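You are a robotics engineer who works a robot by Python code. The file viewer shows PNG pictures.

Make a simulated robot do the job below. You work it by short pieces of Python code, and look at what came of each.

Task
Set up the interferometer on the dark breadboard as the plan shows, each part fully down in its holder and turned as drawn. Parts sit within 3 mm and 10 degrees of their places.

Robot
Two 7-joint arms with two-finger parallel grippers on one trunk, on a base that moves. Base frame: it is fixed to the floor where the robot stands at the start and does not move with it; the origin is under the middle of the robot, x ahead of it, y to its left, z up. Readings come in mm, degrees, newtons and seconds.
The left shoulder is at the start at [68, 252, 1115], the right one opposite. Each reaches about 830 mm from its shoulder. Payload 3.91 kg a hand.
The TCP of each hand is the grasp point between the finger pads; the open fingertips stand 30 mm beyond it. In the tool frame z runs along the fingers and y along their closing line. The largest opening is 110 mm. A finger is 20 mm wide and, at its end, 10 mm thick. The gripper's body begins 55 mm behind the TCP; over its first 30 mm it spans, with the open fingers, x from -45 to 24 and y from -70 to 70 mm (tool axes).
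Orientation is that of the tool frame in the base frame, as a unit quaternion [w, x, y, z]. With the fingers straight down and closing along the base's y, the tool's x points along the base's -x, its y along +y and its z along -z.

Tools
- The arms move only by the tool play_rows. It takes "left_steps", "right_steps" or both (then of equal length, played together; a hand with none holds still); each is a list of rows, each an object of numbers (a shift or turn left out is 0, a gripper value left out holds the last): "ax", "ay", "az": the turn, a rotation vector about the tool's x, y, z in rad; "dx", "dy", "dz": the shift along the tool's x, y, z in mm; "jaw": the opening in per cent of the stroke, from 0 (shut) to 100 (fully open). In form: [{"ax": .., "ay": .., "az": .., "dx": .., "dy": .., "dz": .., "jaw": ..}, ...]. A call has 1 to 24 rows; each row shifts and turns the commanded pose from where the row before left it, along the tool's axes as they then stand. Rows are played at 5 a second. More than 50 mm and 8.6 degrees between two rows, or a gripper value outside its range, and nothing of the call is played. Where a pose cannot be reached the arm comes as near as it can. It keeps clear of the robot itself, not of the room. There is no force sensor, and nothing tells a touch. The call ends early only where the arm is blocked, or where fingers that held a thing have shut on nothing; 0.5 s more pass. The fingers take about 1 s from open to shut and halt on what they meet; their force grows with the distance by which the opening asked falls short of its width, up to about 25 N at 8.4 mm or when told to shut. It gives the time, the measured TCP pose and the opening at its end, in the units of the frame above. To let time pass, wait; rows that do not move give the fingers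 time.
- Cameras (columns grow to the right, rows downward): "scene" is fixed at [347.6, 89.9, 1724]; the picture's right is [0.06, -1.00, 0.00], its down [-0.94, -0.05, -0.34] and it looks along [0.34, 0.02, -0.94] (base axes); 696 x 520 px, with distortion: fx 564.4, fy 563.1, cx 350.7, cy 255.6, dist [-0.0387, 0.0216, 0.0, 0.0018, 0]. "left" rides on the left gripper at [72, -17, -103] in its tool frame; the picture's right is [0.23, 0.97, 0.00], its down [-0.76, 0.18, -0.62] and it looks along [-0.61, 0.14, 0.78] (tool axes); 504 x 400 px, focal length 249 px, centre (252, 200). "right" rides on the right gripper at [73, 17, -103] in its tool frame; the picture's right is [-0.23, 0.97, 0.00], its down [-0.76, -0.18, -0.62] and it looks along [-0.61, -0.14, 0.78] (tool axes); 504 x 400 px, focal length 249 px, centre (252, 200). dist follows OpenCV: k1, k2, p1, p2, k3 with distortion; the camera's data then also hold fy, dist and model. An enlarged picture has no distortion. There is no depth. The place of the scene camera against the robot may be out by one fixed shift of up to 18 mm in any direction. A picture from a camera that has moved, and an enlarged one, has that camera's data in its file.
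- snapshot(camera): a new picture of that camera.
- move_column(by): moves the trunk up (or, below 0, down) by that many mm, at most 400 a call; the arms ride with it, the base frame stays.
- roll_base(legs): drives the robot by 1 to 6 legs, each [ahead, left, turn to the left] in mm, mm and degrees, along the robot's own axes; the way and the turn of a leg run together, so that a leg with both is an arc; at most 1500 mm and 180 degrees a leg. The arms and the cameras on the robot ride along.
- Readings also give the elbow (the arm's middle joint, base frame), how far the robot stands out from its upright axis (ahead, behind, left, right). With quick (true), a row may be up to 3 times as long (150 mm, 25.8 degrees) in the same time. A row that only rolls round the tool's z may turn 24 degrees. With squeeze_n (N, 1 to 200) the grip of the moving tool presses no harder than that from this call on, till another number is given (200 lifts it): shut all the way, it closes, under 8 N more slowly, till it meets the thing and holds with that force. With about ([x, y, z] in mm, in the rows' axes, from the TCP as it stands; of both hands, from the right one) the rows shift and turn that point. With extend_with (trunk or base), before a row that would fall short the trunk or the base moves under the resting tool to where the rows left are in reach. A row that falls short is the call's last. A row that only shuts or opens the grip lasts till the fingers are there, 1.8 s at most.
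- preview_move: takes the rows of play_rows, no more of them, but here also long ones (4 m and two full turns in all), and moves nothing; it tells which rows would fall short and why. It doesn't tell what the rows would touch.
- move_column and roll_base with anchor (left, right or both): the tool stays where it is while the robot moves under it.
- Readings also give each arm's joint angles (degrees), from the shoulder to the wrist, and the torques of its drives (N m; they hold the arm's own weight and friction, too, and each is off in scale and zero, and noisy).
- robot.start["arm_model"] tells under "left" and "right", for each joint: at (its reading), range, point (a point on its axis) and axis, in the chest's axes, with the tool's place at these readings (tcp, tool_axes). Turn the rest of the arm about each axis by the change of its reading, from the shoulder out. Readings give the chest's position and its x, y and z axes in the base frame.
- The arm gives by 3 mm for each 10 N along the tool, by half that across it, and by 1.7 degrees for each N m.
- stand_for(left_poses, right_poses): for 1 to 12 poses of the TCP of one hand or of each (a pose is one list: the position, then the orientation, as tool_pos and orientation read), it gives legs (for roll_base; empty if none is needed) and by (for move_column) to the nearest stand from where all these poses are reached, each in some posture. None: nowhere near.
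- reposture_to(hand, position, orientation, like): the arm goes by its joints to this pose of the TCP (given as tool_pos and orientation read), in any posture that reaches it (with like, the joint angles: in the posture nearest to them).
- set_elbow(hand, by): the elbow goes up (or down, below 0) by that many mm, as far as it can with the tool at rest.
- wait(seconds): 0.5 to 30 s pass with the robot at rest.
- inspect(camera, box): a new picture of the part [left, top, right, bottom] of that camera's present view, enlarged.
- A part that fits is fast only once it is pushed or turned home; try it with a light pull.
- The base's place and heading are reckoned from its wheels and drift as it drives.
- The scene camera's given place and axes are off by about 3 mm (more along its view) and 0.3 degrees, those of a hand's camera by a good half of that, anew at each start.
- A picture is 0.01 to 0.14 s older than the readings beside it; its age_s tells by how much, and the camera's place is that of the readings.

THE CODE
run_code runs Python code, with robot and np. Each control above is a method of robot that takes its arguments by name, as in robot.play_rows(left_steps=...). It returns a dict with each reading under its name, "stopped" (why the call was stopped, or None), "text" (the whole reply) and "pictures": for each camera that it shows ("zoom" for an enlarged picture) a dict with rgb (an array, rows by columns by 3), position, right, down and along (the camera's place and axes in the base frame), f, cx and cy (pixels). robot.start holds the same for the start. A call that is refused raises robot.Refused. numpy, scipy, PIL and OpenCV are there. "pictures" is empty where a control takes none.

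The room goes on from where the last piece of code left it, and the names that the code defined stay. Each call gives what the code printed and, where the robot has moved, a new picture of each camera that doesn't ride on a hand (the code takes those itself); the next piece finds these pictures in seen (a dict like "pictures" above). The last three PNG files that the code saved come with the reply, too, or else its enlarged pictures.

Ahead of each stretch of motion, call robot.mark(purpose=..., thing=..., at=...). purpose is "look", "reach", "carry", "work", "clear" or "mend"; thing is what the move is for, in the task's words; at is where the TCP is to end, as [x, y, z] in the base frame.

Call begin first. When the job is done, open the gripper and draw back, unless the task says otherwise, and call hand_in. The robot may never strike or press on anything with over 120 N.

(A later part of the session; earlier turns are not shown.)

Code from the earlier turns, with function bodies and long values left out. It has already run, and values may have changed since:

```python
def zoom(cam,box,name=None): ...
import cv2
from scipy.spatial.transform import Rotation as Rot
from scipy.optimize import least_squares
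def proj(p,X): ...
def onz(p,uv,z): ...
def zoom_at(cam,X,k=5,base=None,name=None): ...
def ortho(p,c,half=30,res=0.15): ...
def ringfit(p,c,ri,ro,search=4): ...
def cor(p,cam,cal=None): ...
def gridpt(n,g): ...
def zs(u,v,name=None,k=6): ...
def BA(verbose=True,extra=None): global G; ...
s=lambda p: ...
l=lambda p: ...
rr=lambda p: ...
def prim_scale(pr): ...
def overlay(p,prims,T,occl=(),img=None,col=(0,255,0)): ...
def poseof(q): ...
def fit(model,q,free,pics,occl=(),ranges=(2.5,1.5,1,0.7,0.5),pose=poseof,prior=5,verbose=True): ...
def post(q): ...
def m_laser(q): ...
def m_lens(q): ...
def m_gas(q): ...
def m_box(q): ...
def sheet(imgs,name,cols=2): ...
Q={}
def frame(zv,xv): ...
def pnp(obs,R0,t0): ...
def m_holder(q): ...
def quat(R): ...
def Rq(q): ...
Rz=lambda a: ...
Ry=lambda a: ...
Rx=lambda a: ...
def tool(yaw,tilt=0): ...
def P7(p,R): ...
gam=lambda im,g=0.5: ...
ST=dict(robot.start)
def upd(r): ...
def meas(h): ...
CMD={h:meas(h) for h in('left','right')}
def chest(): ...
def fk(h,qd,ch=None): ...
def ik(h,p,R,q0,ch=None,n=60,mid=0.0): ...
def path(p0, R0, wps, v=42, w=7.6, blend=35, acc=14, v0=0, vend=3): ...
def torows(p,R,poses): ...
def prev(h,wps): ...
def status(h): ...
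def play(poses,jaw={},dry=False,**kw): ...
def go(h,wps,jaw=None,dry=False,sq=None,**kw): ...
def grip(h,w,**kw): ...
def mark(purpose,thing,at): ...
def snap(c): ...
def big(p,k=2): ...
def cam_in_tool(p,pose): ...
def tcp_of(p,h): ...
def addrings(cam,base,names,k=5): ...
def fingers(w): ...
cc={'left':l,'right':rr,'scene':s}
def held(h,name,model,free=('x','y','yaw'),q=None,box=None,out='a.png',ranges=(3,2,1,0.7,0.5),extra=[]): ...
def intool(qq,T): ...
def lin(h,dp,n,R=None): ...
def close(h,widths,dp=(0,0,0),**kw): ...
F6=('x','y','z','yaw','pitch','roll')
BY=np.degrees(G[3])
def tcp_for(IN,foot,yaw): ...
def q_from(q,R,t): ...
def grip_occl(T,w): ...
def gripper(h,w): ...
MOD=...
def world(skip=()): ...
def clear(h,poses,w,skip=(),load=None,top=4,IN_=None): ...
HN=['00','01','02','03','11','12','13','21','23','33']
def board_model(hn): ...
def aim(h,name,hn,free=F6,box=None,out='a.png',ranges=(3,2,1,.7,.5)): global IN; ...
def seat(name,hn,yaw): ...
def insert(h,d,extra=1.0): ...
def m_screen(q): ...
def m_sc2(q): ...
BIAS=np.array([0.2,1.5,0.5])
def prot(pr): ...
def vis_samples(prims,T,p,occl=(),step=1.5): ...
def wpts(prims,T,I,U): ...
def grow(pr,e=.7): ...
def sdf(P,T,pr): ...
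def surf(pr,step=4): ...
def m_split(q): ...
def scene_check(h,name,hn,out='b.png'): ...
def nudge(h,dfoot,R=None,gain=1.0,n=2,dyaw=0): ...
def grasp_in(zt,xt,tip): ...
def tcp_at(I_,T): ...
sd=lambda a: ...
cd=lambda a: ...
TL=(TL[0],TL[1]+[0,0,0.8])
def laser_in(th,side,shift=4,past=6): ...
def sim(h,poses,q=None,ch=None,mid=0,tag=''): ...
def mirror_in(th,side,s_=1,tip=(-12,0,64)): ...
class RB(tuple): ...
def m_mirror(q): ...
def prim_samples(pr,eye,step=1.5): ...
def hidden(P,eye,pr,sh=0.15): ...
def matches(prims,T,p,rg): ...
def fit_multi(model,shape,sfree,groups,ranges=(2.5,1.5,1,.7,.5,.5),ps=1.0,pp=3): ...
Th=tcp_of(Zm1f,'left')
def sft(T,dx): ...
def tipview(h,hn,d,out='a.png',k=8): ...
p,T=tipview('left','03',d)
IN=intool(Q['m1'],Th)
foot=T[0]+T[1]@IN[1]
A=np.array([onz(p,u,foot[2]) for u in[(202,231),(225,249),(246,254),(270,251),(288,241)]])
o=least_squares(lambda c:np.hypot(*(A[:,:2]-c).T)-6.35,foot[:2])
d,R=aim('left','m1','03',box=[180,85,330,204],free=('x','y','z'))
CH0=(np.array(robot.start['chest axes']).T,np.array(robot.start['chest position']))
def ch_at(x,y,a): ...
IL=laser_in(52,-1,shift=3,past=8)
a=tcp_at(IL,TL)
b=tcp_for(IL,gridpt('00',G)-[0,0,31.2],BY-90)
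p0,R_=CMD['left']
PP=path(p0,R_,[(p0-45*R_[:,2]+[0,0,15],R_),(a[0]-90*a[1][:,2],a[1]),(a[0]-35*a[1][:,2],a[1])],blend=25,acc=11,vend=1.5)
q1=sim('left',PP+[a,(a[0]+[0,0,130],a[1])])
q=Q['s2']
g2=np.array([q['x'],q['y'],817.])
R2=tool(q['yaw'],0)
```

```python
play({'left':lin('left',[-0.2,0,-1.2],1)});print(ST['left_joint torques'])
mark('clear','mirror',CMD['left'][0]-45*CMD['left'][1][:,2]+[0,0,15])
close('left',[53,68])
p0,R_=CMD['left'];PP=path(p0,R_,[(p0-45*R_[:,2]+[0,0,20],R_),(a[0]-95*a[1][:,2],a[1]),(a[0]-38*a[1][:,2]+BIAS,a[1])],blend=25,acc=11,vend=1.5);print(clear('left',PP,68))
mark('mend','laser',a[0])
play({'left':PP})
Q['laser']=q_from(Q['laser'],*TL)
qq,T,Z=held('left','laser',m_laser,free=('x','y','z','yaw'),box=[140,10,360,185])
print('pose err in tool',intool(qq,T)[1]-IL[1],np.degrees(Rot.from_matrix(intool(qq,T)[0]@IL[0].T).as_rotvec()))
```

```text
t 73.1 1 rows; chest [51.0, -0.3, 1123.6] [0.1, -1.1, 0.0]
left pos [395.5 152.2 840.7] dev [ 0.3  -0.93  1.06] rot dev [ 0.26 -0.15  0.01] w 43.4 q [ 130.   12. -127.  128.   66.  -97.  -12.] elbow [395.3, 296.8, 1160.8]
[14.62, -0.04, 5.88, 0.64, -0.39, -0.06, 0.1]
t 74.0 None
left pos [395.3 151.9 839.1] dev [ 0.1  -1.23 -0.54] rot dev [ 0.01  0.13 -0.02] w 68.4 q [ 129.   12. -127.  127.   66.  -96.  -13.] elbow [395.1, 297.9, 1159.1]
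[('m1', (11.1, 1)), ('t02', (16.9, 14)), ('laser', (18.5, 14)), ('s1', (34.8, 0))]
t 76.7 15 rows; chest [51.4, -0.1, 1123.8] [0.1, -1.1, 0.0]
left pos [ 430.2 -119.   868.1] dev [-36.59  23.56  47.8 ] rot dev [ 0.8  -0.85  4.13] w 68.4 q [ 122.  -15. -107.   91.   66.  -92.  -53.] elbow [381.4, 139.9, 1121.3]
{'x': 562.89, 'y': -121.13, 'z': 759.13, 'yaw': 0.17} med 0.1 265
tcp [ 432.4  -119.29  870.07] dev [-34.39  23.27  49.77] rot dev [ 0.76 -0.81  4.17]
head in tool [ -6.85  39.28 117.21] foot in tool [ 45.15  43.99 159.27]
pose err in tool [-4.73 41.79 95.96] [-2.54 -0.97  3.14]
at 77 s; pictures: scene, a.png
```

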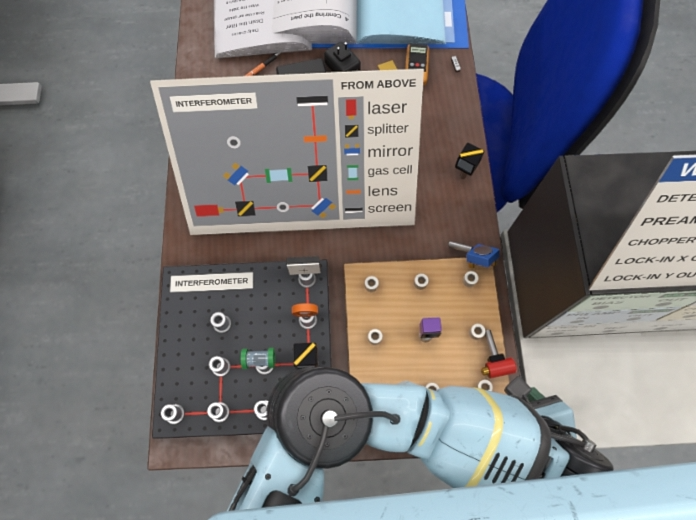

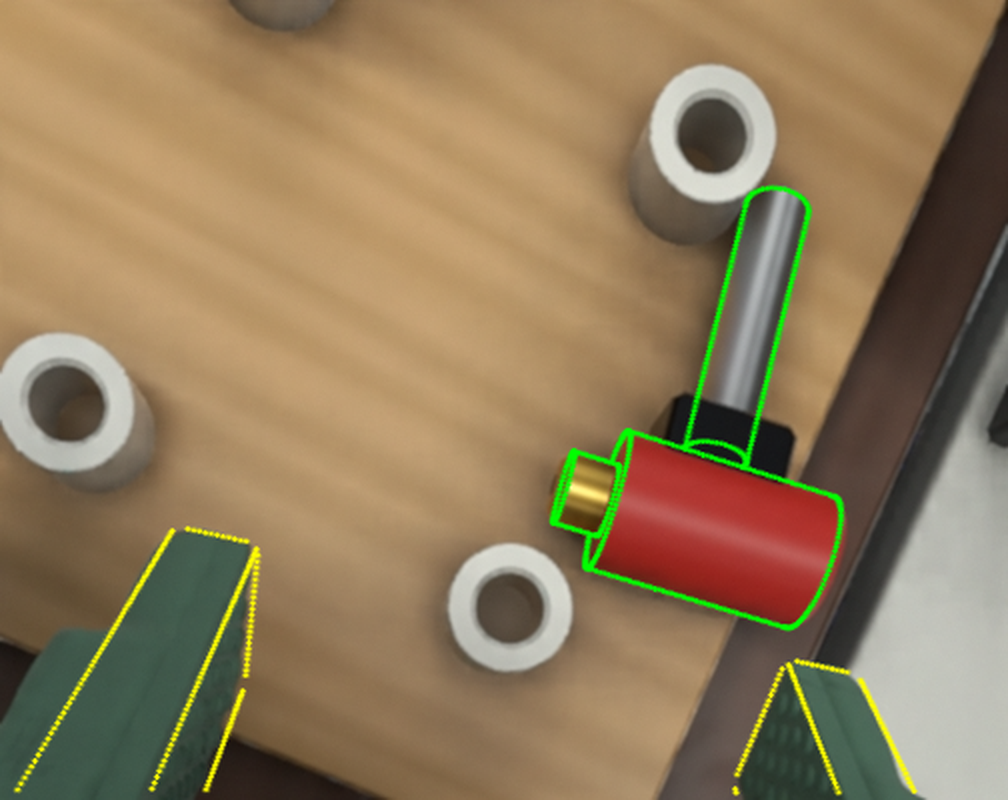

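```python
print(ST['text'])
```

```text
t: 76.7
left_tool_pos: [430.2, -119.0, 868.1]
left_orientation: [-0.049, 0.948, 0.152, 0.274]
left_gripper_width: 68.4
left_joint angles: [121.5, -14.9, -106.8, 91.1, 66.4, -91.8, -52.9]
left_joint torques: [16.75, 0.53, 8.55, -0.15, -0.47, -0.19, 0.06]
left_elbow: [381.4, 139.9, 1121.3]
left hand out of reach, approached as far as the arm can: row 11 (row 11: the arm would meet the robot's body; short by 28.0 mm and 3.0 degrees)
right_tool_pos: [310.3, -428.2, 999.0]
right_orientation: [0.0, -0.537, 0.844, 0.0]
right_gripper_width: 110.0
right_joint angles: [111.0, 97.8, -67.2, 133.4, 101.3, -100.4, -28.1]
right_joint torques: [5.1, 2.16, 7.13, -1.15, -0.09, 0.02, -0.05]
right_elbow: [51.7, -584.0, 1125.8]
left joints allow a turn about the tool's z of: [0.0, -240.0]
trunk travel left (down, up): [-380.0, 135.0]
robot x, y, heading: [0.1, -1.1, 0.0]
stands out: [467.0, 298.0, 319.0, 655.0]
chest position: [51.4, -0.1, 1123.8]
chest axes: [[0.8774, 0.0, -0.4798], [0.0, 1.0, 0.0], [0.4798, 0.0, 0.8774]]
at 77 s; pictures: none, as the robot has not moved
```

```python
_play=play
def play(poses,jaw={},dry=False,**kw):
    if not dry:
        n=max(len(v) for v in poses.values())
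        if n>4:
            k=1 if n<=24 else 2
            t=robot.preview_move(**{h+'_steps':torows(*CMD[h],(list(ps)+[ps[-1]]*(n-len(ps)))[::-1][::k][::-1]) for h,ps in poses.items()})['text']
            if 'every row is in reach' not in t: raise RuntimeError('not played: '+t)
    r=_play(poses,jaw,dry,**kw)
    if r and 'out of reach' in r['text']:
        for h in poses: CMD[h]=meas(h)
        raise RuntimeError(r['text'])
    return r
CMD['left']=((meas('left')[0]+T[0])/2,T[1])
for B in[(0,-90,0),(-30,-80,0),(-50,-80,0)]:
    ch=ch_at(*B);print('== base',B,'shoulder',(ch[0]@[20,252,0]+ch[1]).round())
    qa=sim('left',[CMD['left']]+path(*CMD['left'],[a]),None,ch,tag='pick')
    qa=sim('left',path(*a,[(a[0]+[-10,0,110],a[1]),([440,100,965],tool(-85,5)),(b[0]+[5,-30,105],b[1]),(b[0]+[0,0,75],b[1]),b]),qa,ch,tag='laser')
```

```text
== base (0, -90, 0) shoulder [  68.  162. 1115.]
pick 7 rows maxerr 0.1@6 end [ 116.   -4. -116.   92.   56.  -79.  -59.] min [ 116.   -4. -116.   92.   56.  -91.  -59.] max [ 124.   -1. -109.  109.   64.  -79.  -49.] elbow [ 397.  114. 1085.] wrist [ 390. -163.  950.]
laser 34 rows maxerr 3.7@27 end [ 124.  113. -130.  133.   10.  -31.   70.] min [ 113.   -3. -130.   93.   10.  -90.  -60.] max [126. 116. -89. 144.  96. -31.  70.] elbow [ -37.  478. 1085.] wrist [224. 379. 954.]
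== base (-30, -80, 0) shoulder [  38.  172. 1115.]
pick 7 rows maxerr 0.1@6 end [ 115.   -5. -115.   85.   57.  -76.  -64.] min [ 115.   -5. -115.   85.   57.  -89.  -64.] max [ 124.   -1. -109.  102.   64.  -76.  -54.] elbow [ 365.  115. 1081.] wrist [ 390. -163.  950.]
laser 34 rows maxerr 0.2@33 end [ 117.  104. -124.  131.    6.  -34.   81.] min [ 113.   -5. -124.   86.    6.  -90.  -65.] max [126. 109. -88. 142.  95. -34.  81.] elbow [ -19.  501. 1100.] wrist [224. 379. 954.]
== base (-50, -80, 0) shoulder [  18.  172. 1115.]
pick 7 rows maxerr 0.1@6 end [ 114.   -5. -115.   80.   58.  -75.  -68.] min [ 114.   -5. -115.   80.   58.  -87.  -68.] max [ 123.   -1. -109.   99.   64.  -75.  -57.] elbow [ 345.  113. 1078.] wrist [ 390. -163.  950.]
laser 34 rows maxerr 0.2@33 end [ 112.  100. -118.  128.    6.  -35.   83.] min [ 111.   -5. -118.   81.    6.  -89.  -68.] max [125. 105. -89. 139.  95. -35.  83.] elbow [ -14.  505. 1104.] wrist [224. 379. 954.]
at 77 s; pictures: none, as the robot has not moved
```

```python
mark('mend','laser',a[0])
r=robot.roll_base(legs=[[-45,-80,0]],anchor='left');upd(r);print(r['text'])
Sn=snap('scene');print({k:v for k,v in Sn.items() if k!='rgb'})
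CMD['left']=meas('left');CMD['right']=meas('right')
qq,T,Z=held('left','laser',m_laser,free=('x','y','z','yaw'),box=[140,10,360,185],ranges=(6,4,3,2,1,.7,.5))
```

```text
t: 79.3
left_tool_pos: [430.2, -119.7, 869.2]
left_orientation: [-0.048, 0.949, 0.151, 0.274]
left_gripper_width: 68.4
left_joint angles: [123.6, -1.0, -109.4, 100.2, 63.8, -87.4, -56.1]
left_joint torques: [17.7, 0.63, 8.67, -0.12, -0.46, -0.34, -0.01]
left_elbow: [355.7, 139.5, 1133.3]
right_tool_pos: [264.8, -507.7, 998.9]
right_orientation: [0.0, -0.535, 0.845, -0.001]
right_gripper_width: 110.0
right_joint angles: [111.0, 97.8, -67.3, 133.5, 101.2, -100.3, -28.1]
right_joint torques: [5.2, 1.03, 7.05, -1.25, -0.08, 0.02, -0.13]
right_elbow: [6.0, -667.0, 1130.8]
trunk travel left (down, up): [-379.0, 135.0]
robot x, y, heading: [-44.7, -77.9, -0.2]
stands out: [512.0, 298.0, 313.0, 655.0]
chest position: [5.6, -79.6, 1123.8]
chest axes: [[0.8778, -0.0023, -0.4791], [0.0028, 1.0, 0.0002], [0.4791, -0.0015, 0.8778]]
{'position': array([ 347.6,   89.9, 1724. ]), 'right': array([ 0.06, -1.  ,  0.  ]), 'down': array([-0.94, -0.05, -0.34]), 'along': array([ 0.34,  0.02, -0.94]), 'f': 564.4, 'cx': 350.7, 'cy': 255.6, 'fy': 563.1, 'dist': array([-0.04,  0.02,  0.  ,  0.  ,  0.  ]), 'model': 'radial', 'age_s': 0.08}
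{'x': 563.58, 'y': -121.38, 'z': 759.2, 'yaw': 0.0} med 0.109 266
tcp [ 431.39 -119.49  870.3 ] dev [1.19 0.21 1.1 ] rot dev [-0.05 -0.14 -0.02]
head in tool [ -5.75  39.19 118.35] foot in tool [ 46.15  43.82 160.53]
at 79 s; pictures: scene, a.png
```

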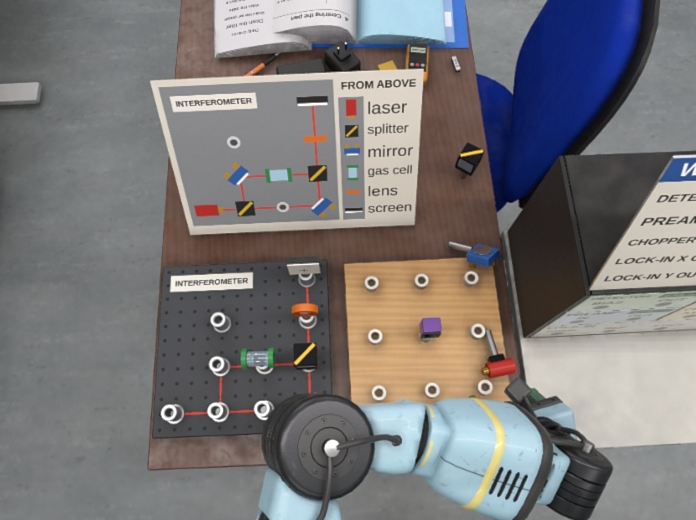

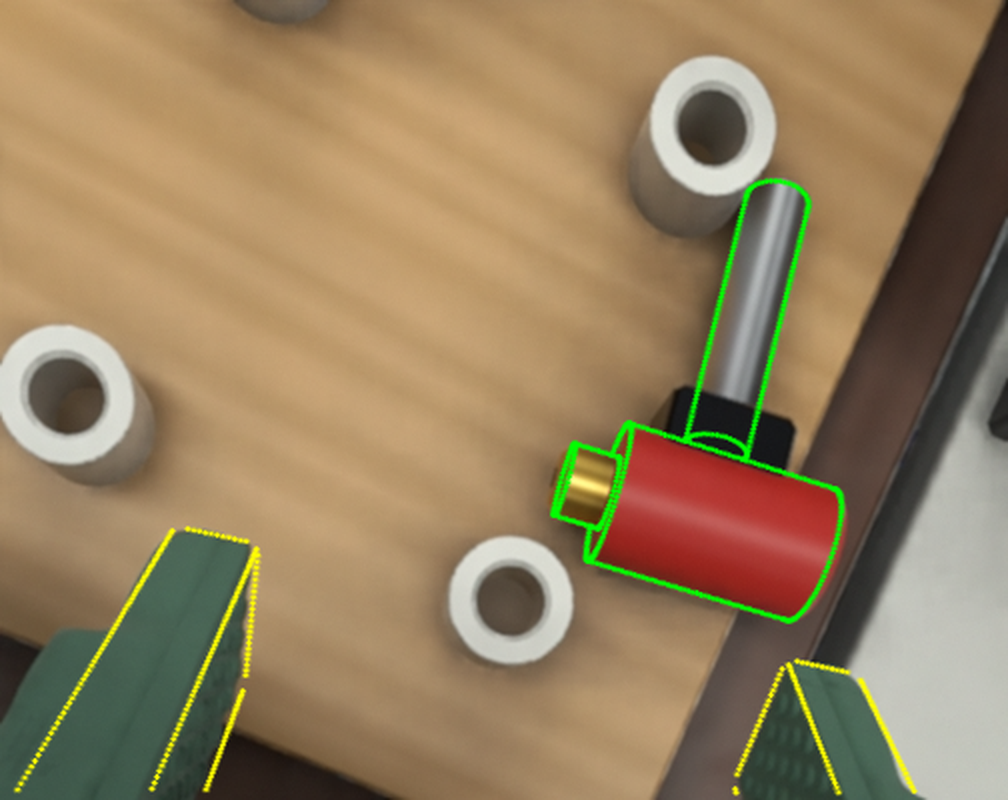

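```python
go('left',[(a[0]-36*a[1][:,2]+[2.6,1.3,0],a[1])],v=25,acc=8,vend=1.5)
qq,T,Z=held('left','laser',m_laser,free=('x','y','z','yaw'),q=qq,box=[140,10,360,185])
print('pose err in tool',intool(qq,T)[1]-IL[1],np.degrees(Rot.from_matrix(intool(qq,T)[0]@IL[0].T).as_rotvec()))
```

```text
t 80.9 7 rows; chest [5.8, -79.4, 1123.8] [-44.7, -78.0, -0.2]
left pos [ 470.5 -142.2  816.9] dev [ 0.3   0.3  -1.19] rot dev [ 0.08 -0.16 -0.03] w 68.4 q [ 118.   -5. -113.   87.   59.  -79.  -65.] elbow [351.9, 117.9, 1097.3]
{'x': 562.6, 'y': -120.27, 'z': 758.43, 'yaw': 0.05} med 0.066 258
tcp [ 471.6  -141.91  816.55] dev [ 1.4   0.59 -1.54] rot dev [ 0.22 -0.23  0.03]
head in tool [-3.36  1.65 56.95] foot in tool [49.27  1.65 98.48]
pose err in tool [-0.61 -0.55 35.17] [-0.12 -0.27 -0.1 ]
at 81 s; pictures: scene, a.png
```

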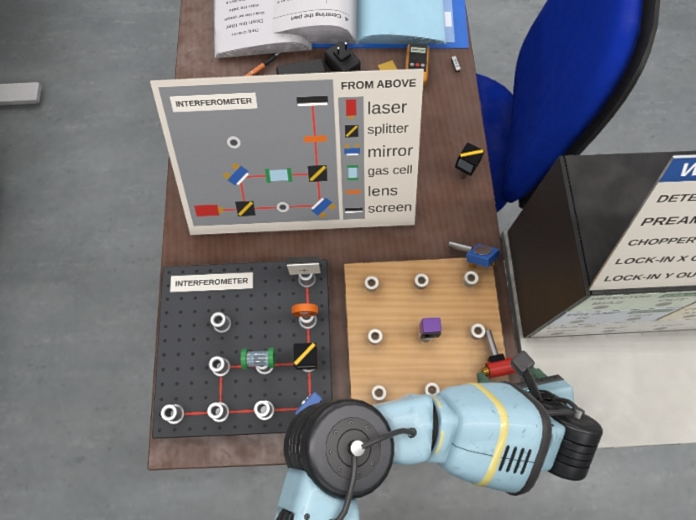

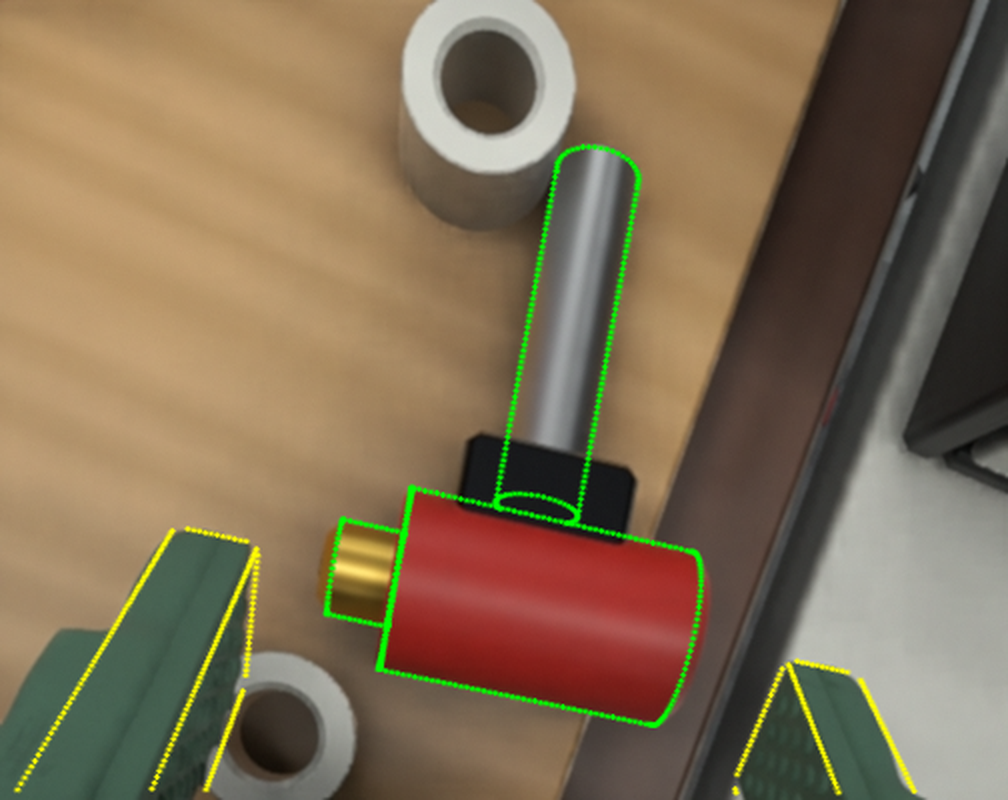

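```python
Rg=CMD['left'][1];print(ST['left_joint torques'])
go('left',[(CMD['left'][0]+Rg@[0,-0.4,34.5],Rg)],v=10,acc=4,vend=1.2);print(ST['left_joint torques'])
qq,T,Z=held('left','laser',m_laser,free=('x','y','z','yaw'),q=qq,box=[130,5,380,203])
e=intool(qq,T)[1]-IL[1];print('pose err in tool',e)
if abs(e[1])<2.5 and abs(e[0])<2.5 and abs(e[2])<2.5:
    close('left',[60,45],dp=Rg@[0,e[1]*.6,0])
    qq,T,Z=held('left','laser',m_laser,free=F6,q=qq,box=[130,5,380,203]);IN=intool(qq,T)
```

```text
[18.87, -0.25, 8.68, 0.18, -0.52, -0.16, 0.09]
t 82.8 7 rows; chest [5.8, -79.5, 1123.8] [-44.7, -78.0, -0.2]
left pos [ 486.8 -136.   787.5] dev [-0.66  1.69 -1.11] rot dev [ 0.08 -0.16 -0.03] w 68.4 q [ 114.   -5. -114.   82.   57.  -75.  -67.] elbow [351.2, 117.3, 1077.1]
[20.03, -0.62, 8.55, -0.05, -0.5, -0.13, 0.07]
{'x': 561.24, 'y': -120.88, 'z': 759.69, 'yaw': 0.09} med 0.064 259
tcp [ 486.59 -136.83  789.01] dev [-0.88  0.86  0.39] rot dev [ 0.03 -0.27 -0.  ]
head in tool [-2.97  3.01 23.38] foot in tool [49.66  2.9  64.91]
pose err in tool [-0.22  0.7   1.59]
t 83.7 None
left pos [ 487.2 -136.8  788.2] dev [-0.37  1.3  -0.41] rot dev [ 0.06 -0.28  0.08] w 55.4 q [ 114.   -5. -114.   82.   57.  -75.  -67.] elbow [349.2, 119.2, 1075.7]
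{'x': 561.29, 'y': -120.96, 'z': 760.05, 'yaw': -0.71, 'pitch': 0.0, 'roll': 0.27} med 0.042 261
tcp [ 486.85 -137.29  789.11] dev [-0.72  0.81  0.5 ] rot dev [ 0.   -0.3  -0.02]
head in tool [-2.99  1.68 23.17] foot in tool [49.66  2.44 64.65]
at 84 s; pictures: scene, a.png
```

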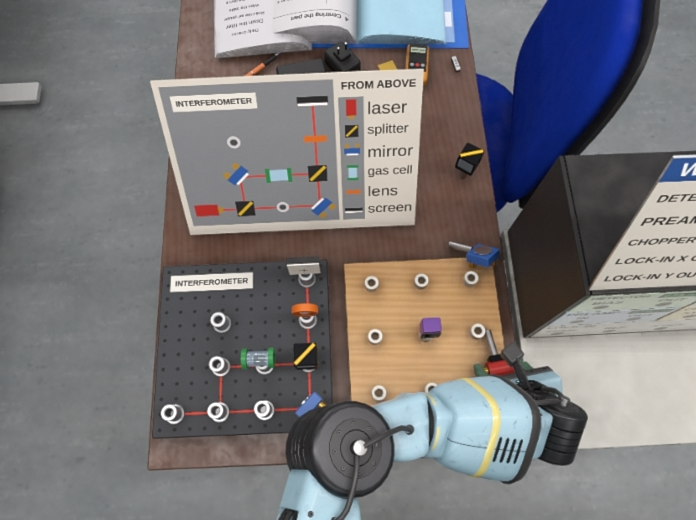

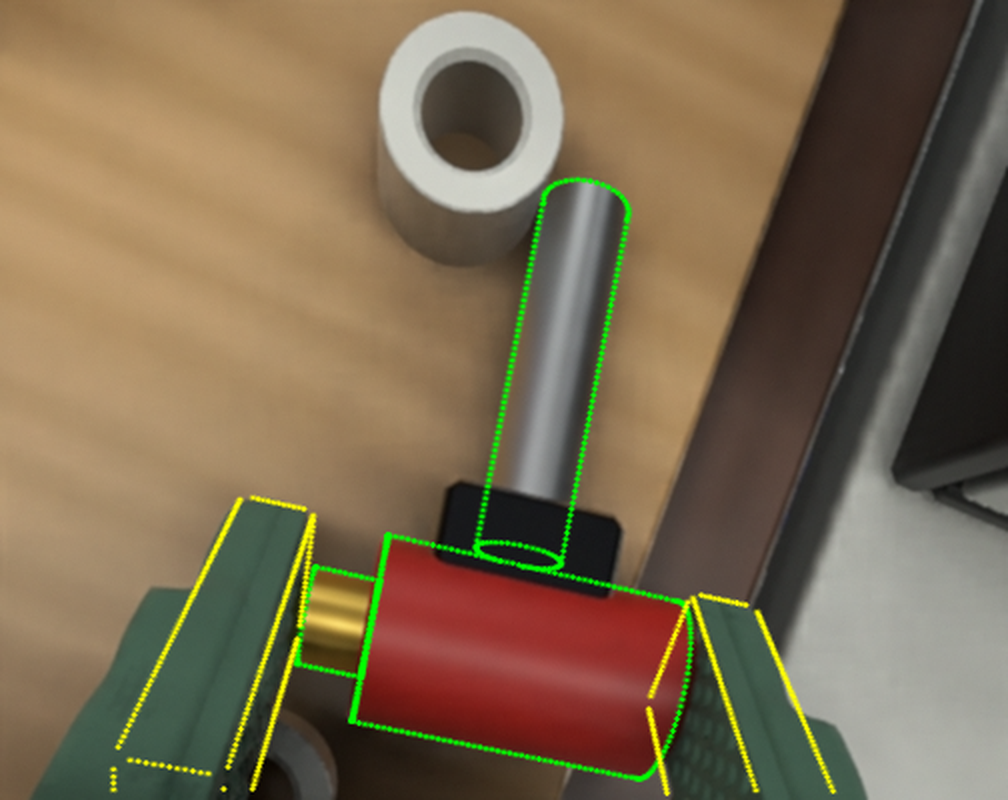

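```python
p0,R_=CMD['left'];b=tcp_for(IN,gridpt('00',G)+[1.5,2.5,9],BY-90)
W=[(p0+[0,-2,60],R_),([440,60,935],tool(-85,5)),(b[0]+[0,-60,75],b[1]),(b[0]+[0,0,40],b[1]),b]
PP=path(p0,R_,W,blend=30,vend=1.5,w=8.2);sim('left',PP);print(clear('left',PP[1:],56,load='laser',top=7),clear('left',[(b[0]-[0,0,40],b[1])],72,skip=['laser']))
k=len(PP)-23;print(k,PP[k-1][0])
mark('carry','laser',b[0]-[0,0,40])
P1=path(p0,R_,[W[0],PP[k-1]],blend=30,w=8.2,vend=10,acc=12)
play({'left':P1})
T=meas('left');qq,T,Z=held('left','laser',m_laser,free=F6,q=q_from(Q['laser'],T[1]@IN[0],T[0]+T[1]@IN[1]),box=[130,5,380,203]);print(intool(qq,T)[1]-IN[1])
```

```text
31 rows maxerr 0.1@30 end [ 107.  105. -106.  132.   19.  -35.   74.] min [ 106.   -5. -114.   82.   19.  -88.  -68.] max [121. 107. -86. 144.  91. -35.  74.] elbow [ -32.  502. 1118.] wrist [225. 382. 995.]
[('purple', (2.6, 5)), ('00', (9.0, 29)), ('t12', (11.2, 0)), ('m1', (13.3, 15)), ('t02', (18.6, 0)), ('tray', (28.5, 0)), ('box', (37.3, 0))] [('01', (28.0, 0)), ('00', (31.9, 0)), ('board', (57.4, 0)), ('11', (68.8, 0))]
8 [465.34 -46.59 888.98]
t 86.1 10 rows; chest [5.1, -78.2, 1124.6] [-44.7, -78.0, -0.2]
left pos [465.2 -44.7 890. ] dev [-0.14  1.89  1.02] rot dev [-0.1   0.23 -0.06] w 55.6 q [ 121.   15. -100.   98.   76.  -86.  -42.] elbow [353.2, 228.6, 1125.3]
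{'x': 510.84, 'y': 1.25, 'z': 841.14, 'yaw': -0.81, 'pitch': 0.49, 'roll': -1.02} med 0.101 252
tcp [464.86 -44.02 890.23] dev [-0.47  2.57  1.25] rot dev [-0.03  0.14  0.08]
head in tool [-2.    0.99 21.35] foot in tool [49.67  2.69 64.02]
[ 0.01  0.26 -0.63]
at 86 s; pictures: scene, a.png
```

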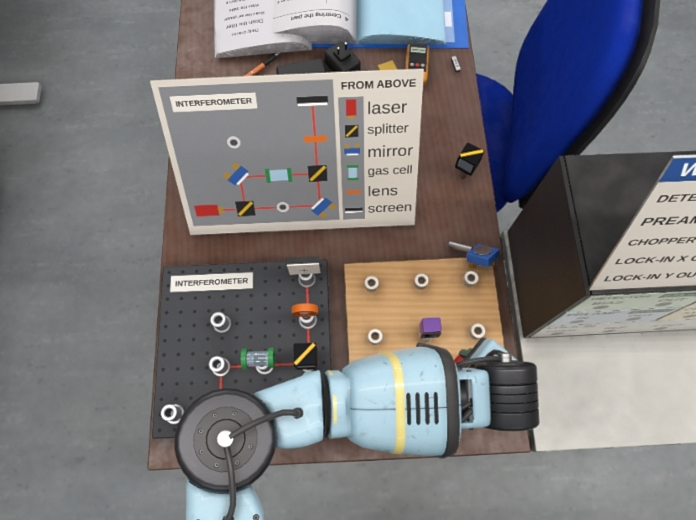

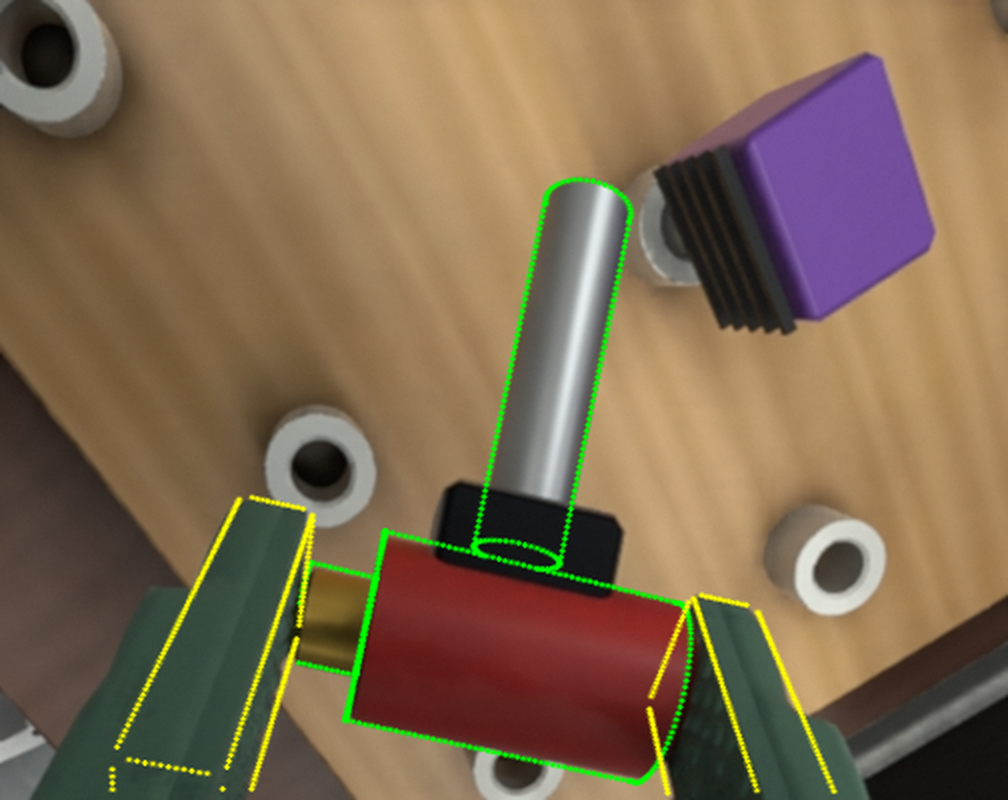

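```python
qq=fit(m_laser,q_from(Q['laser'],T[1]@IN[0],T[0]+T[1]@IN[1]),list(F6),[{**l(Z),'occl':grip_occl(T,55.6)}],ranges=(1,.7,.5),prior=1);print(intool(qq,T)[1]-IN[1]);IN=intool(qq,T)
p0,R_=CMD['left'];b=tcp_for(IN,gridpt('00',G)+[1.5,2.5,9],BY-90)
W=[([445,60,955],tool(-85,5)),(b[0]+[10,-110,85],Rz(-18)@b[1]),(b[0]+[0,0,42],b[1]),b]
PP=path(p0,R_,W,blend=30,vend=1.5,w=8.4,v=46,acc=16);sim('left',PP);print(clear('left',PP,56,load='laser',top=7));play({'left':PP},dry=True)
Zpu2=zs(431,326,'a.png',9)
```

```text
{'x': 510.93, 'y': 1.35, 'z': 840.76, 'yaw': -0.2, 'pitch': -0.17, 'roll': 0.1} med 0.053 261
[ 0.04  0.22 -0.23]
 23 rows maxerr 0.1@22 end [ 109.  105. -108.  132.   19.  -35.   73.] min [ 108.   15. -108.   98.   19.  -88.  -41.] max [122. 107. -86. 142.  94. -35.  73.] elbow [ -33.  503. 1115.] wrist [225. 383. 995.]
[('00', (9.0, 22)), ('purple', (13.6, 0)), ('m1', (29.3, 11)), ('board', (45.1, 22)), ('s1', (54.5, 9)), ('table', (59.1, 22)), ('01', (59.3, 22))]
23 rows every row is in reach
at 86 s; pictures: scene, a.png
```

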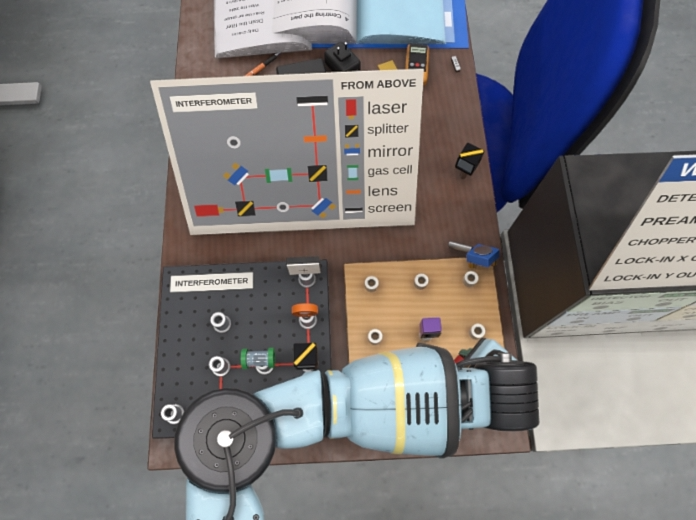

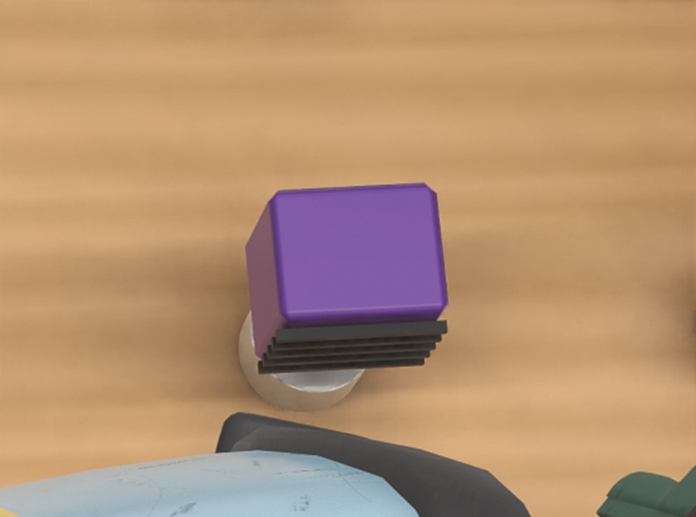

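```python
play({'left':PP})
d,R=aim('left','laser','00',box=[135,0,375,190],ranges=(4,3,2,1,.7,.5));scene_check('left','laser','00')
```

```text
t 91.0 23 rows; chest [4.2, -79.2, 1123.9] [-44.7, -78.0, -0.2]
left pos [372.6 396.7 875.8] dev [-1.05 -0.2  -1.73] rot dev [-0.04  0.07 -0.05] w 55.6 q [ 111.  105. -110.  132.   19.  -35.   73.] elbow [-31.8, 500.5, 1112.8]
foot in tool [49.65  2.61 63.24] was [49.7   2.66 64.42]
{'x': 393.49, 'y': 398.6, 'z': 789.78, 'yaw': 5.57} med 0.108 1100
2 pics; holder - foot [ 2.63 -0.78 -7.97] tilt [-1.35 -0.75] yaw on board 270.0
by readings [ 0.54 -2.1  -8.01]
{'x': 392.11, 'y': 399.68} med 0.08 148
scene: holder - foot [-0.15 -1.71 -8.01]
at 91 s; pictures: scene, a.png, b.png
```

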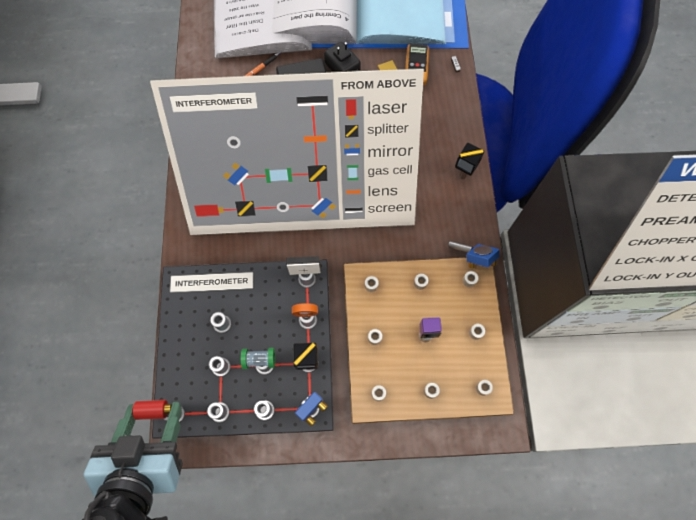

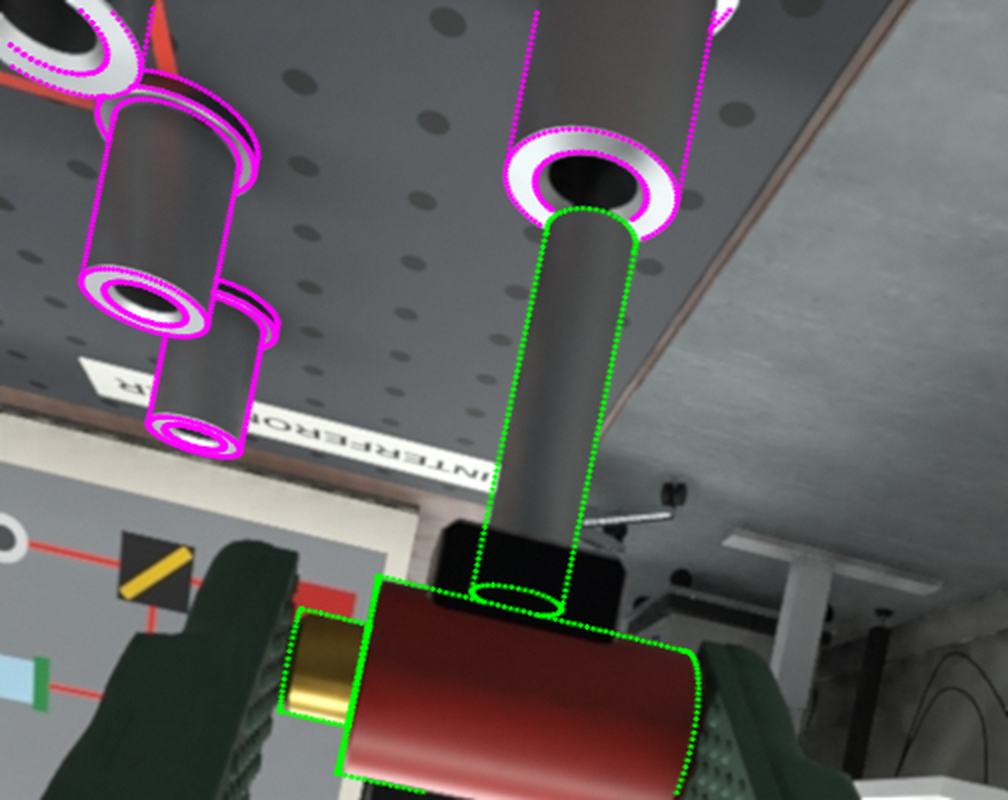

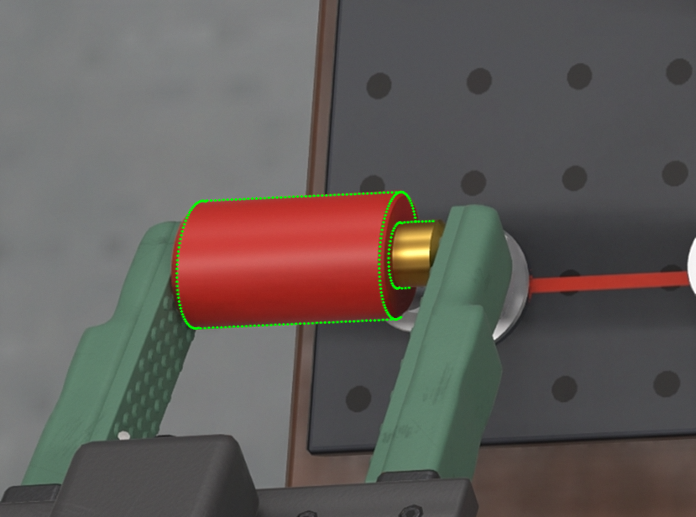

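```python
def joint(h,name,hn,box,out='a.png',use_scene=True,wt=3):
    global IN
    model=MOD[name];Z=zoom(h,box);p=cc[h](Z);T=tcp_of(Z,h);w=ST[h+'_gripper_width'];oc=grip_occl(T,w);Tq=(T[1]@IN[0],T[0]+T[1]@IN[1])
    oc2=oc+[(Tq,grow(pr)) for pr in model(Q[name])]+[(poseof(Q[n]),grow(pr,2)) for n in MOD if n!=name for pr in MOD[n](Q[n])]
    pics=[{**p,'occl':oc2}];base=cc[h](snap(h))
    for n in HN:
        X=gridpt(n,G)+OFF;u,v=proj(base,X)[0]
        if 15<u<490 and 0<v<330 and np.linalg.norm(X-gridpt(hn,G))<170 and (n==hn or not any(hidden(((X-to)@Ro)[None],Ro.T@(p['position']-to),pr)[0] for (Ro,to),pr in oc2)):
            pics.append({**cc[h](zoom_at(h,X,4,base)),'occl':oc2})
    c=gridpt(hn,G);bm=board_model(hn);c0=c+OFF
    b=fit(bm,dict(x=c0[0],y=c0[1],z=c0[2],yaw=BY,pitch=0,roll=0),list(F6),pics,ranges=(3,2,1,.7,.5),prior=1);sh=c-poseof(b)[1]
    p2={**p,'position':p['position']+sh,'occl':grip_occl((T[0]+sh,T[1]),w)+[((np.eye(3),c),('c',(0,0,-18),2,12.4,17))]};pp=[p2]
    if use_scene:
        ps=s(zoom_at('scene',c+[0,0,50],7,s(snap('scene'))));ps['occl']=[((T[1],T[0]+sh),pr) for pr in gripper(h,w)[:4]]+[((T[1],T[0]),('b',(0,0,-90),(24,62,36)))];pp+=[ps]*wt
    qq=q_from(Q[name],Tq[0],Tq[1]+sh)
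    if use_scene: qq=fit(model,qq,['x','y'],[ps],verbose=False)
    qq=fit(model,qq,list(F6),pp,ranges=(2,1.5,1,.7,.5),prior=2);R,t=poseof(qq);IN=intool(qq,(T[0]+sh,T[1]))
    sheet([overlay(p_,model(qq),(R,t),p_['occl']) for p_ in pp[:2]],out);d=c-t
    print(len(pics),'foot in tool',IN[1],'holder - foot',d,'tilt',np.degrees(R[:2,2]),'yaw on board',round((np.degrees(np.arctan2(R[1,0],R[0,0]))-BY)%360,1));return d,R
OFF=np.array([1.5,1,0.])
d,R=joint('left','laser','00',[135,0,395,206])
def survey(items,out='b.png'):
    ims=[];base=s(snap('scene'))
    for n,hn in items:
        c=gridpt(hn,G);p=s(zoom_at('scene',c+[0,0,25],9,base));p['occl']=[((np.eye(3),c),('c',(0,0,-18),2,12.4,18))]
        qq=fit(MOD[n],Q[n],['z','yaw'],[p],ranges=(1.5,1,.7,.5),verbose=False,prior=20);q2=fit(MOD[n],Q[n],['x','y','yaw'],[p],ranges=(1.5,1,.7,.5),verbose=False)
        print(n,hn,'dz %.1f yaw %.1f | dxy'%(qq['z']-Q[n]['z'],q2['yaw']-Q[n]['yaw']),(poseof(q2)[1]-c)[:2]);ims.append(cv2.resize(overlay(p,MOD[n](Q[n]),poseof(Q[n]),p['occl']),None,fx=.66,fy=.66,interpolation=cv2.INTER_AREA))
    sheet(ims,out,3)
survey([('lens','23'),('gas','12'),('screen','33'),('s1','13'),('m1','03')])
```

```text
{'x': 393.38, 'y': 398.62, 'z': 790.08, 'yaw': 5.58, 'pitch': 0.08, 'roll': 0.11} med 0.104 2094
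{'x': 390.18, 'y': 398.74, 'z': 796.83, 'yaw': 0.4, 'pitch': 1.73, 'roll': -1.02} med 0.068 786
5 foot in tool [49.57  2.54 64.12] holder - foot [ 1.77 -0.76 -7.18] tilt [0.38 0.27] yaw on board 270.3
lens 23 dz -0.7 yaw -0.2 | dxy [-0.18 -0.15]
gas 12 dz 1.6 yaw -0.2 | dxy [-0.3   0.38]
screen 33 dz -0.5 yaw 0.2 | dxy [-0.15 -0.24]
s1 13 dz -1.2 yaw -0.3 | dxy [-0.3  -0.01]
m1 03 dz -16.0 yaw 0.1 | dxy [-1.12 -1.46]
at 91 s; pictures: a.png, b.png
```

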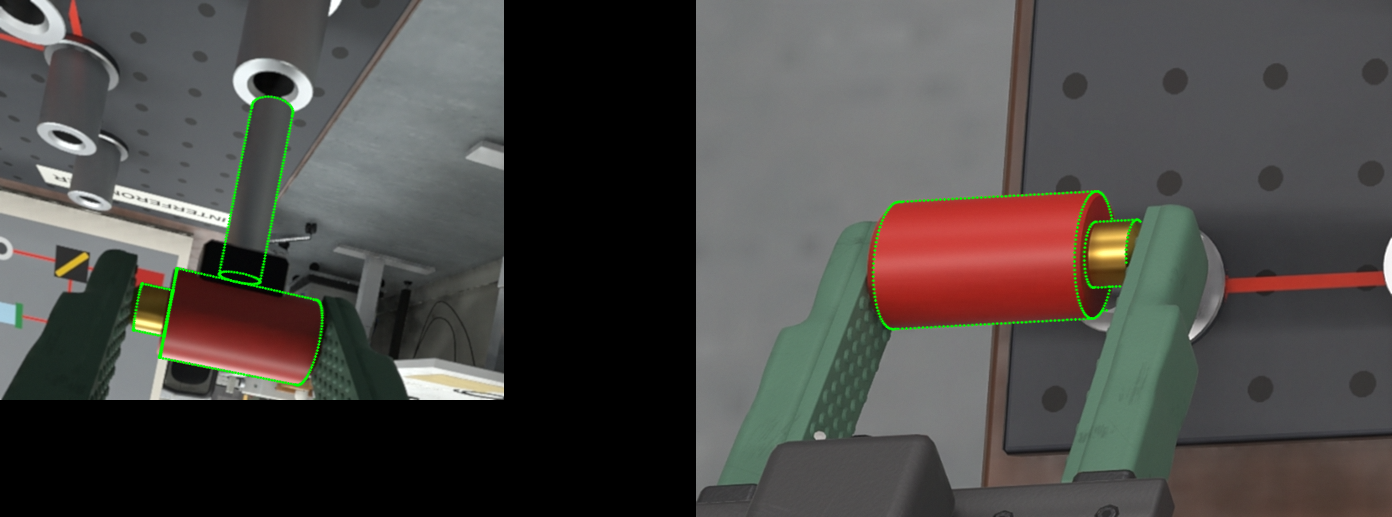

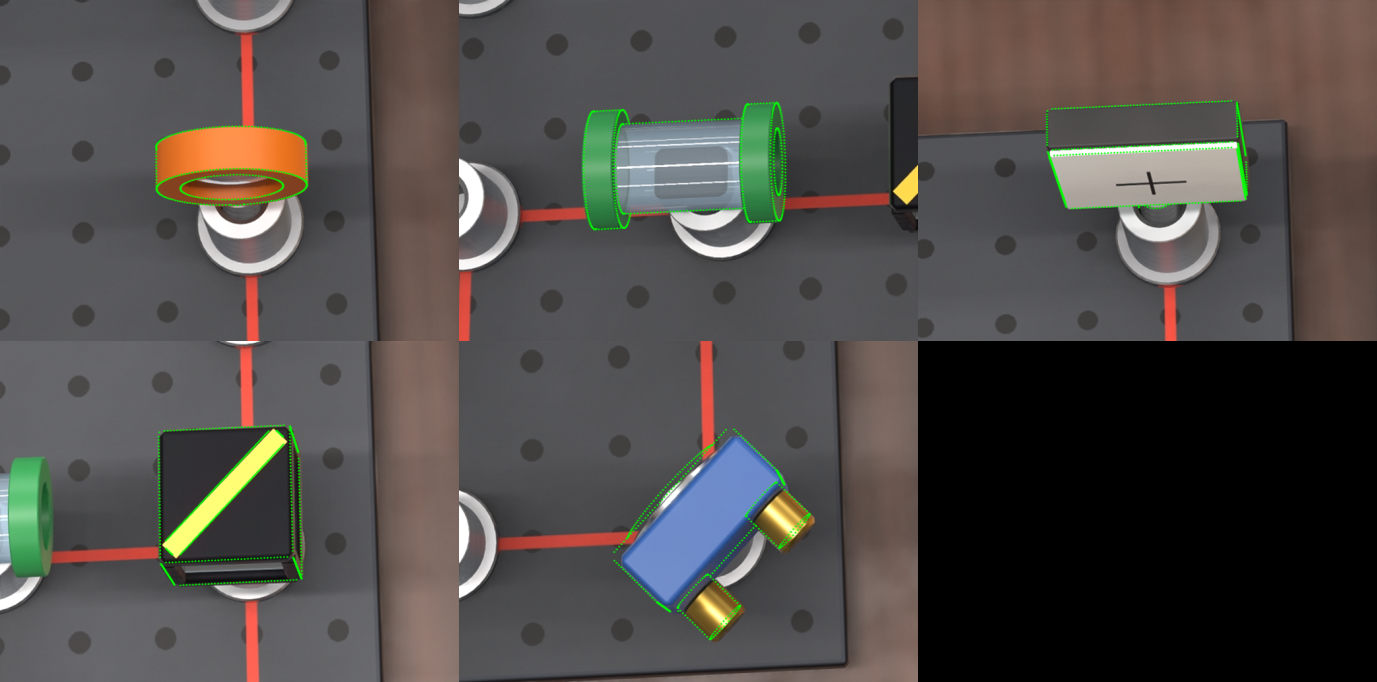

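```python
nudge('left',[1.4,-0.6,-3.7],R,0.6)
d,R=joint('left','laser','00',[135,0,395,206])
if np.hypot(*d[:2])<1.3:
    insert('left',d);d,R=joint('left','laser','00',[135,0,395,206])
```

```text
t 91.7 2 rows; chest [4.1, -79.3, 1123.9] [-44.7, -78.0, -0.2]
left pos [372.6 397.1 871.9] dev [-2.15  1.02 -1.84] rot dev [-0.2   0.3  -0.05] w 55.6 q [ 111.  105. -110.  132.   18.  -35.   73.] elbow [-34.3, 501.7, 1114.8]
{'x': 394.21, 'y': 398.68, 'z': 790.39, 'yaw': 5.54, 'pitch': -0.04, 'roll': 0.0} med 0.09 2148
{'x': 390.11, 'y': 399.81, 'z': 793.33, 'yaw': 0.04, 'pitch': 0.71, 'roll': -0.15} med 0.064 786
5 foot in tool [49.92  2.45 63.68] holder - foot [ 1.84 -1.83 -3.68] tilt [0.97 0.42] yaw on board 270.3
at 92 s; pictures: scene, a.png
```

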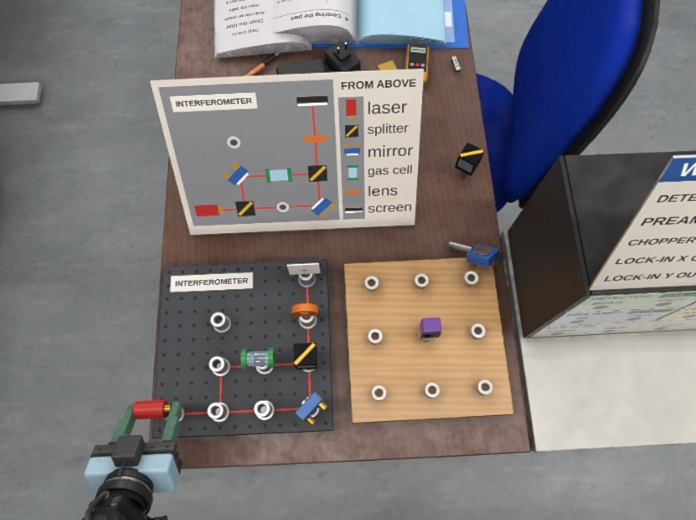

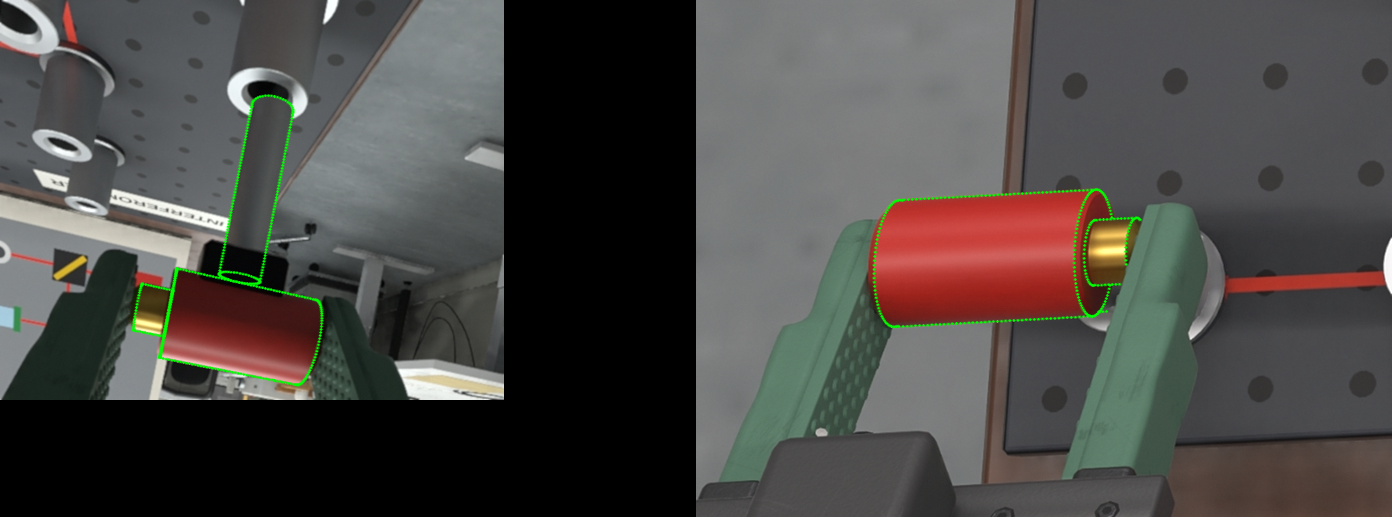

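```python
nudge('left',[1.2,-1.4,-0.5],n=1)
d,R=joint('left','laser','00',[135,0,395,206])
if np.hypot(*d[:2])<1.4:
    insert('left',d);d,R=joint('left','laser','00',[135,0,395,206])
```

```text
t 92.4 1 rows; chest [4.1, -79.3, 1123.9] [-44.7, -78.0, -0.2]
left pos [373.7 395.9 873.3] dev [-2.25  1.22  0.06] rot dev [-0.25  0.29 -0.21] w 55.6 q [ 111.  104. -111.  132.   18.  -35.   74.] elbow [-30.7, 499.8, 1110.9]
{'x': 393.44, 'y': 398.27, 'z': 790.57, 'yaw': 5.55, 'pitch': 0.17, 'roll': 0.07} med 0.081 2133
{'x': 391.28, 'y': 397.67, 'z': 792.94, 'yaw': 0.0, 'pitch': -0.22, 'roll': 0.04} med 0.067 784
5 foot in tool [50.02  2.42 63.53] holder - foot [ 0.68  0.3  -3.29] tilt [0.96 0.39] yaw on board 270.3
torques before [5.03, 0.93, 8.46, 1.77, -0.6, 0.46, 0.06]
t 94.1 7 rows; chest [4.0, -79.4, 1123.9] [-44.7, -78.0, -0.2]
left pos [375.1 396.5 838.7] dev [-1.32  1.61  0.94] rot dev [-0.19  0.2  -0.05] w 55.6 q [ 112.  101. -118.  129.    6.  -34.   84.] elbow [-15.4, 505.2, 1103.6]
torques after [4.57, 1.73, 8.32, 2.4, -0.51, 0.1, 0.09]
{'x': 394.78, 'y': 398.55, 'z': 790.43, 'yaw': 5.53, 'pitch': 0.04, 'roll': -0.07} med 0.11 2177
{'x': 392.28, 'y': 397.95, 'z': 758.99, 'yaw': -0.02, 'pitch': -0.39, 'roll': 0.05} med 0.057 721
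5 foot in tool [49.64  2.37 64.05] holder - foot [-0.32  0.03 30.66] tilt [0.45 0.42] yaw on board 270.2
at 94 s; pictures: scene, a.png
```

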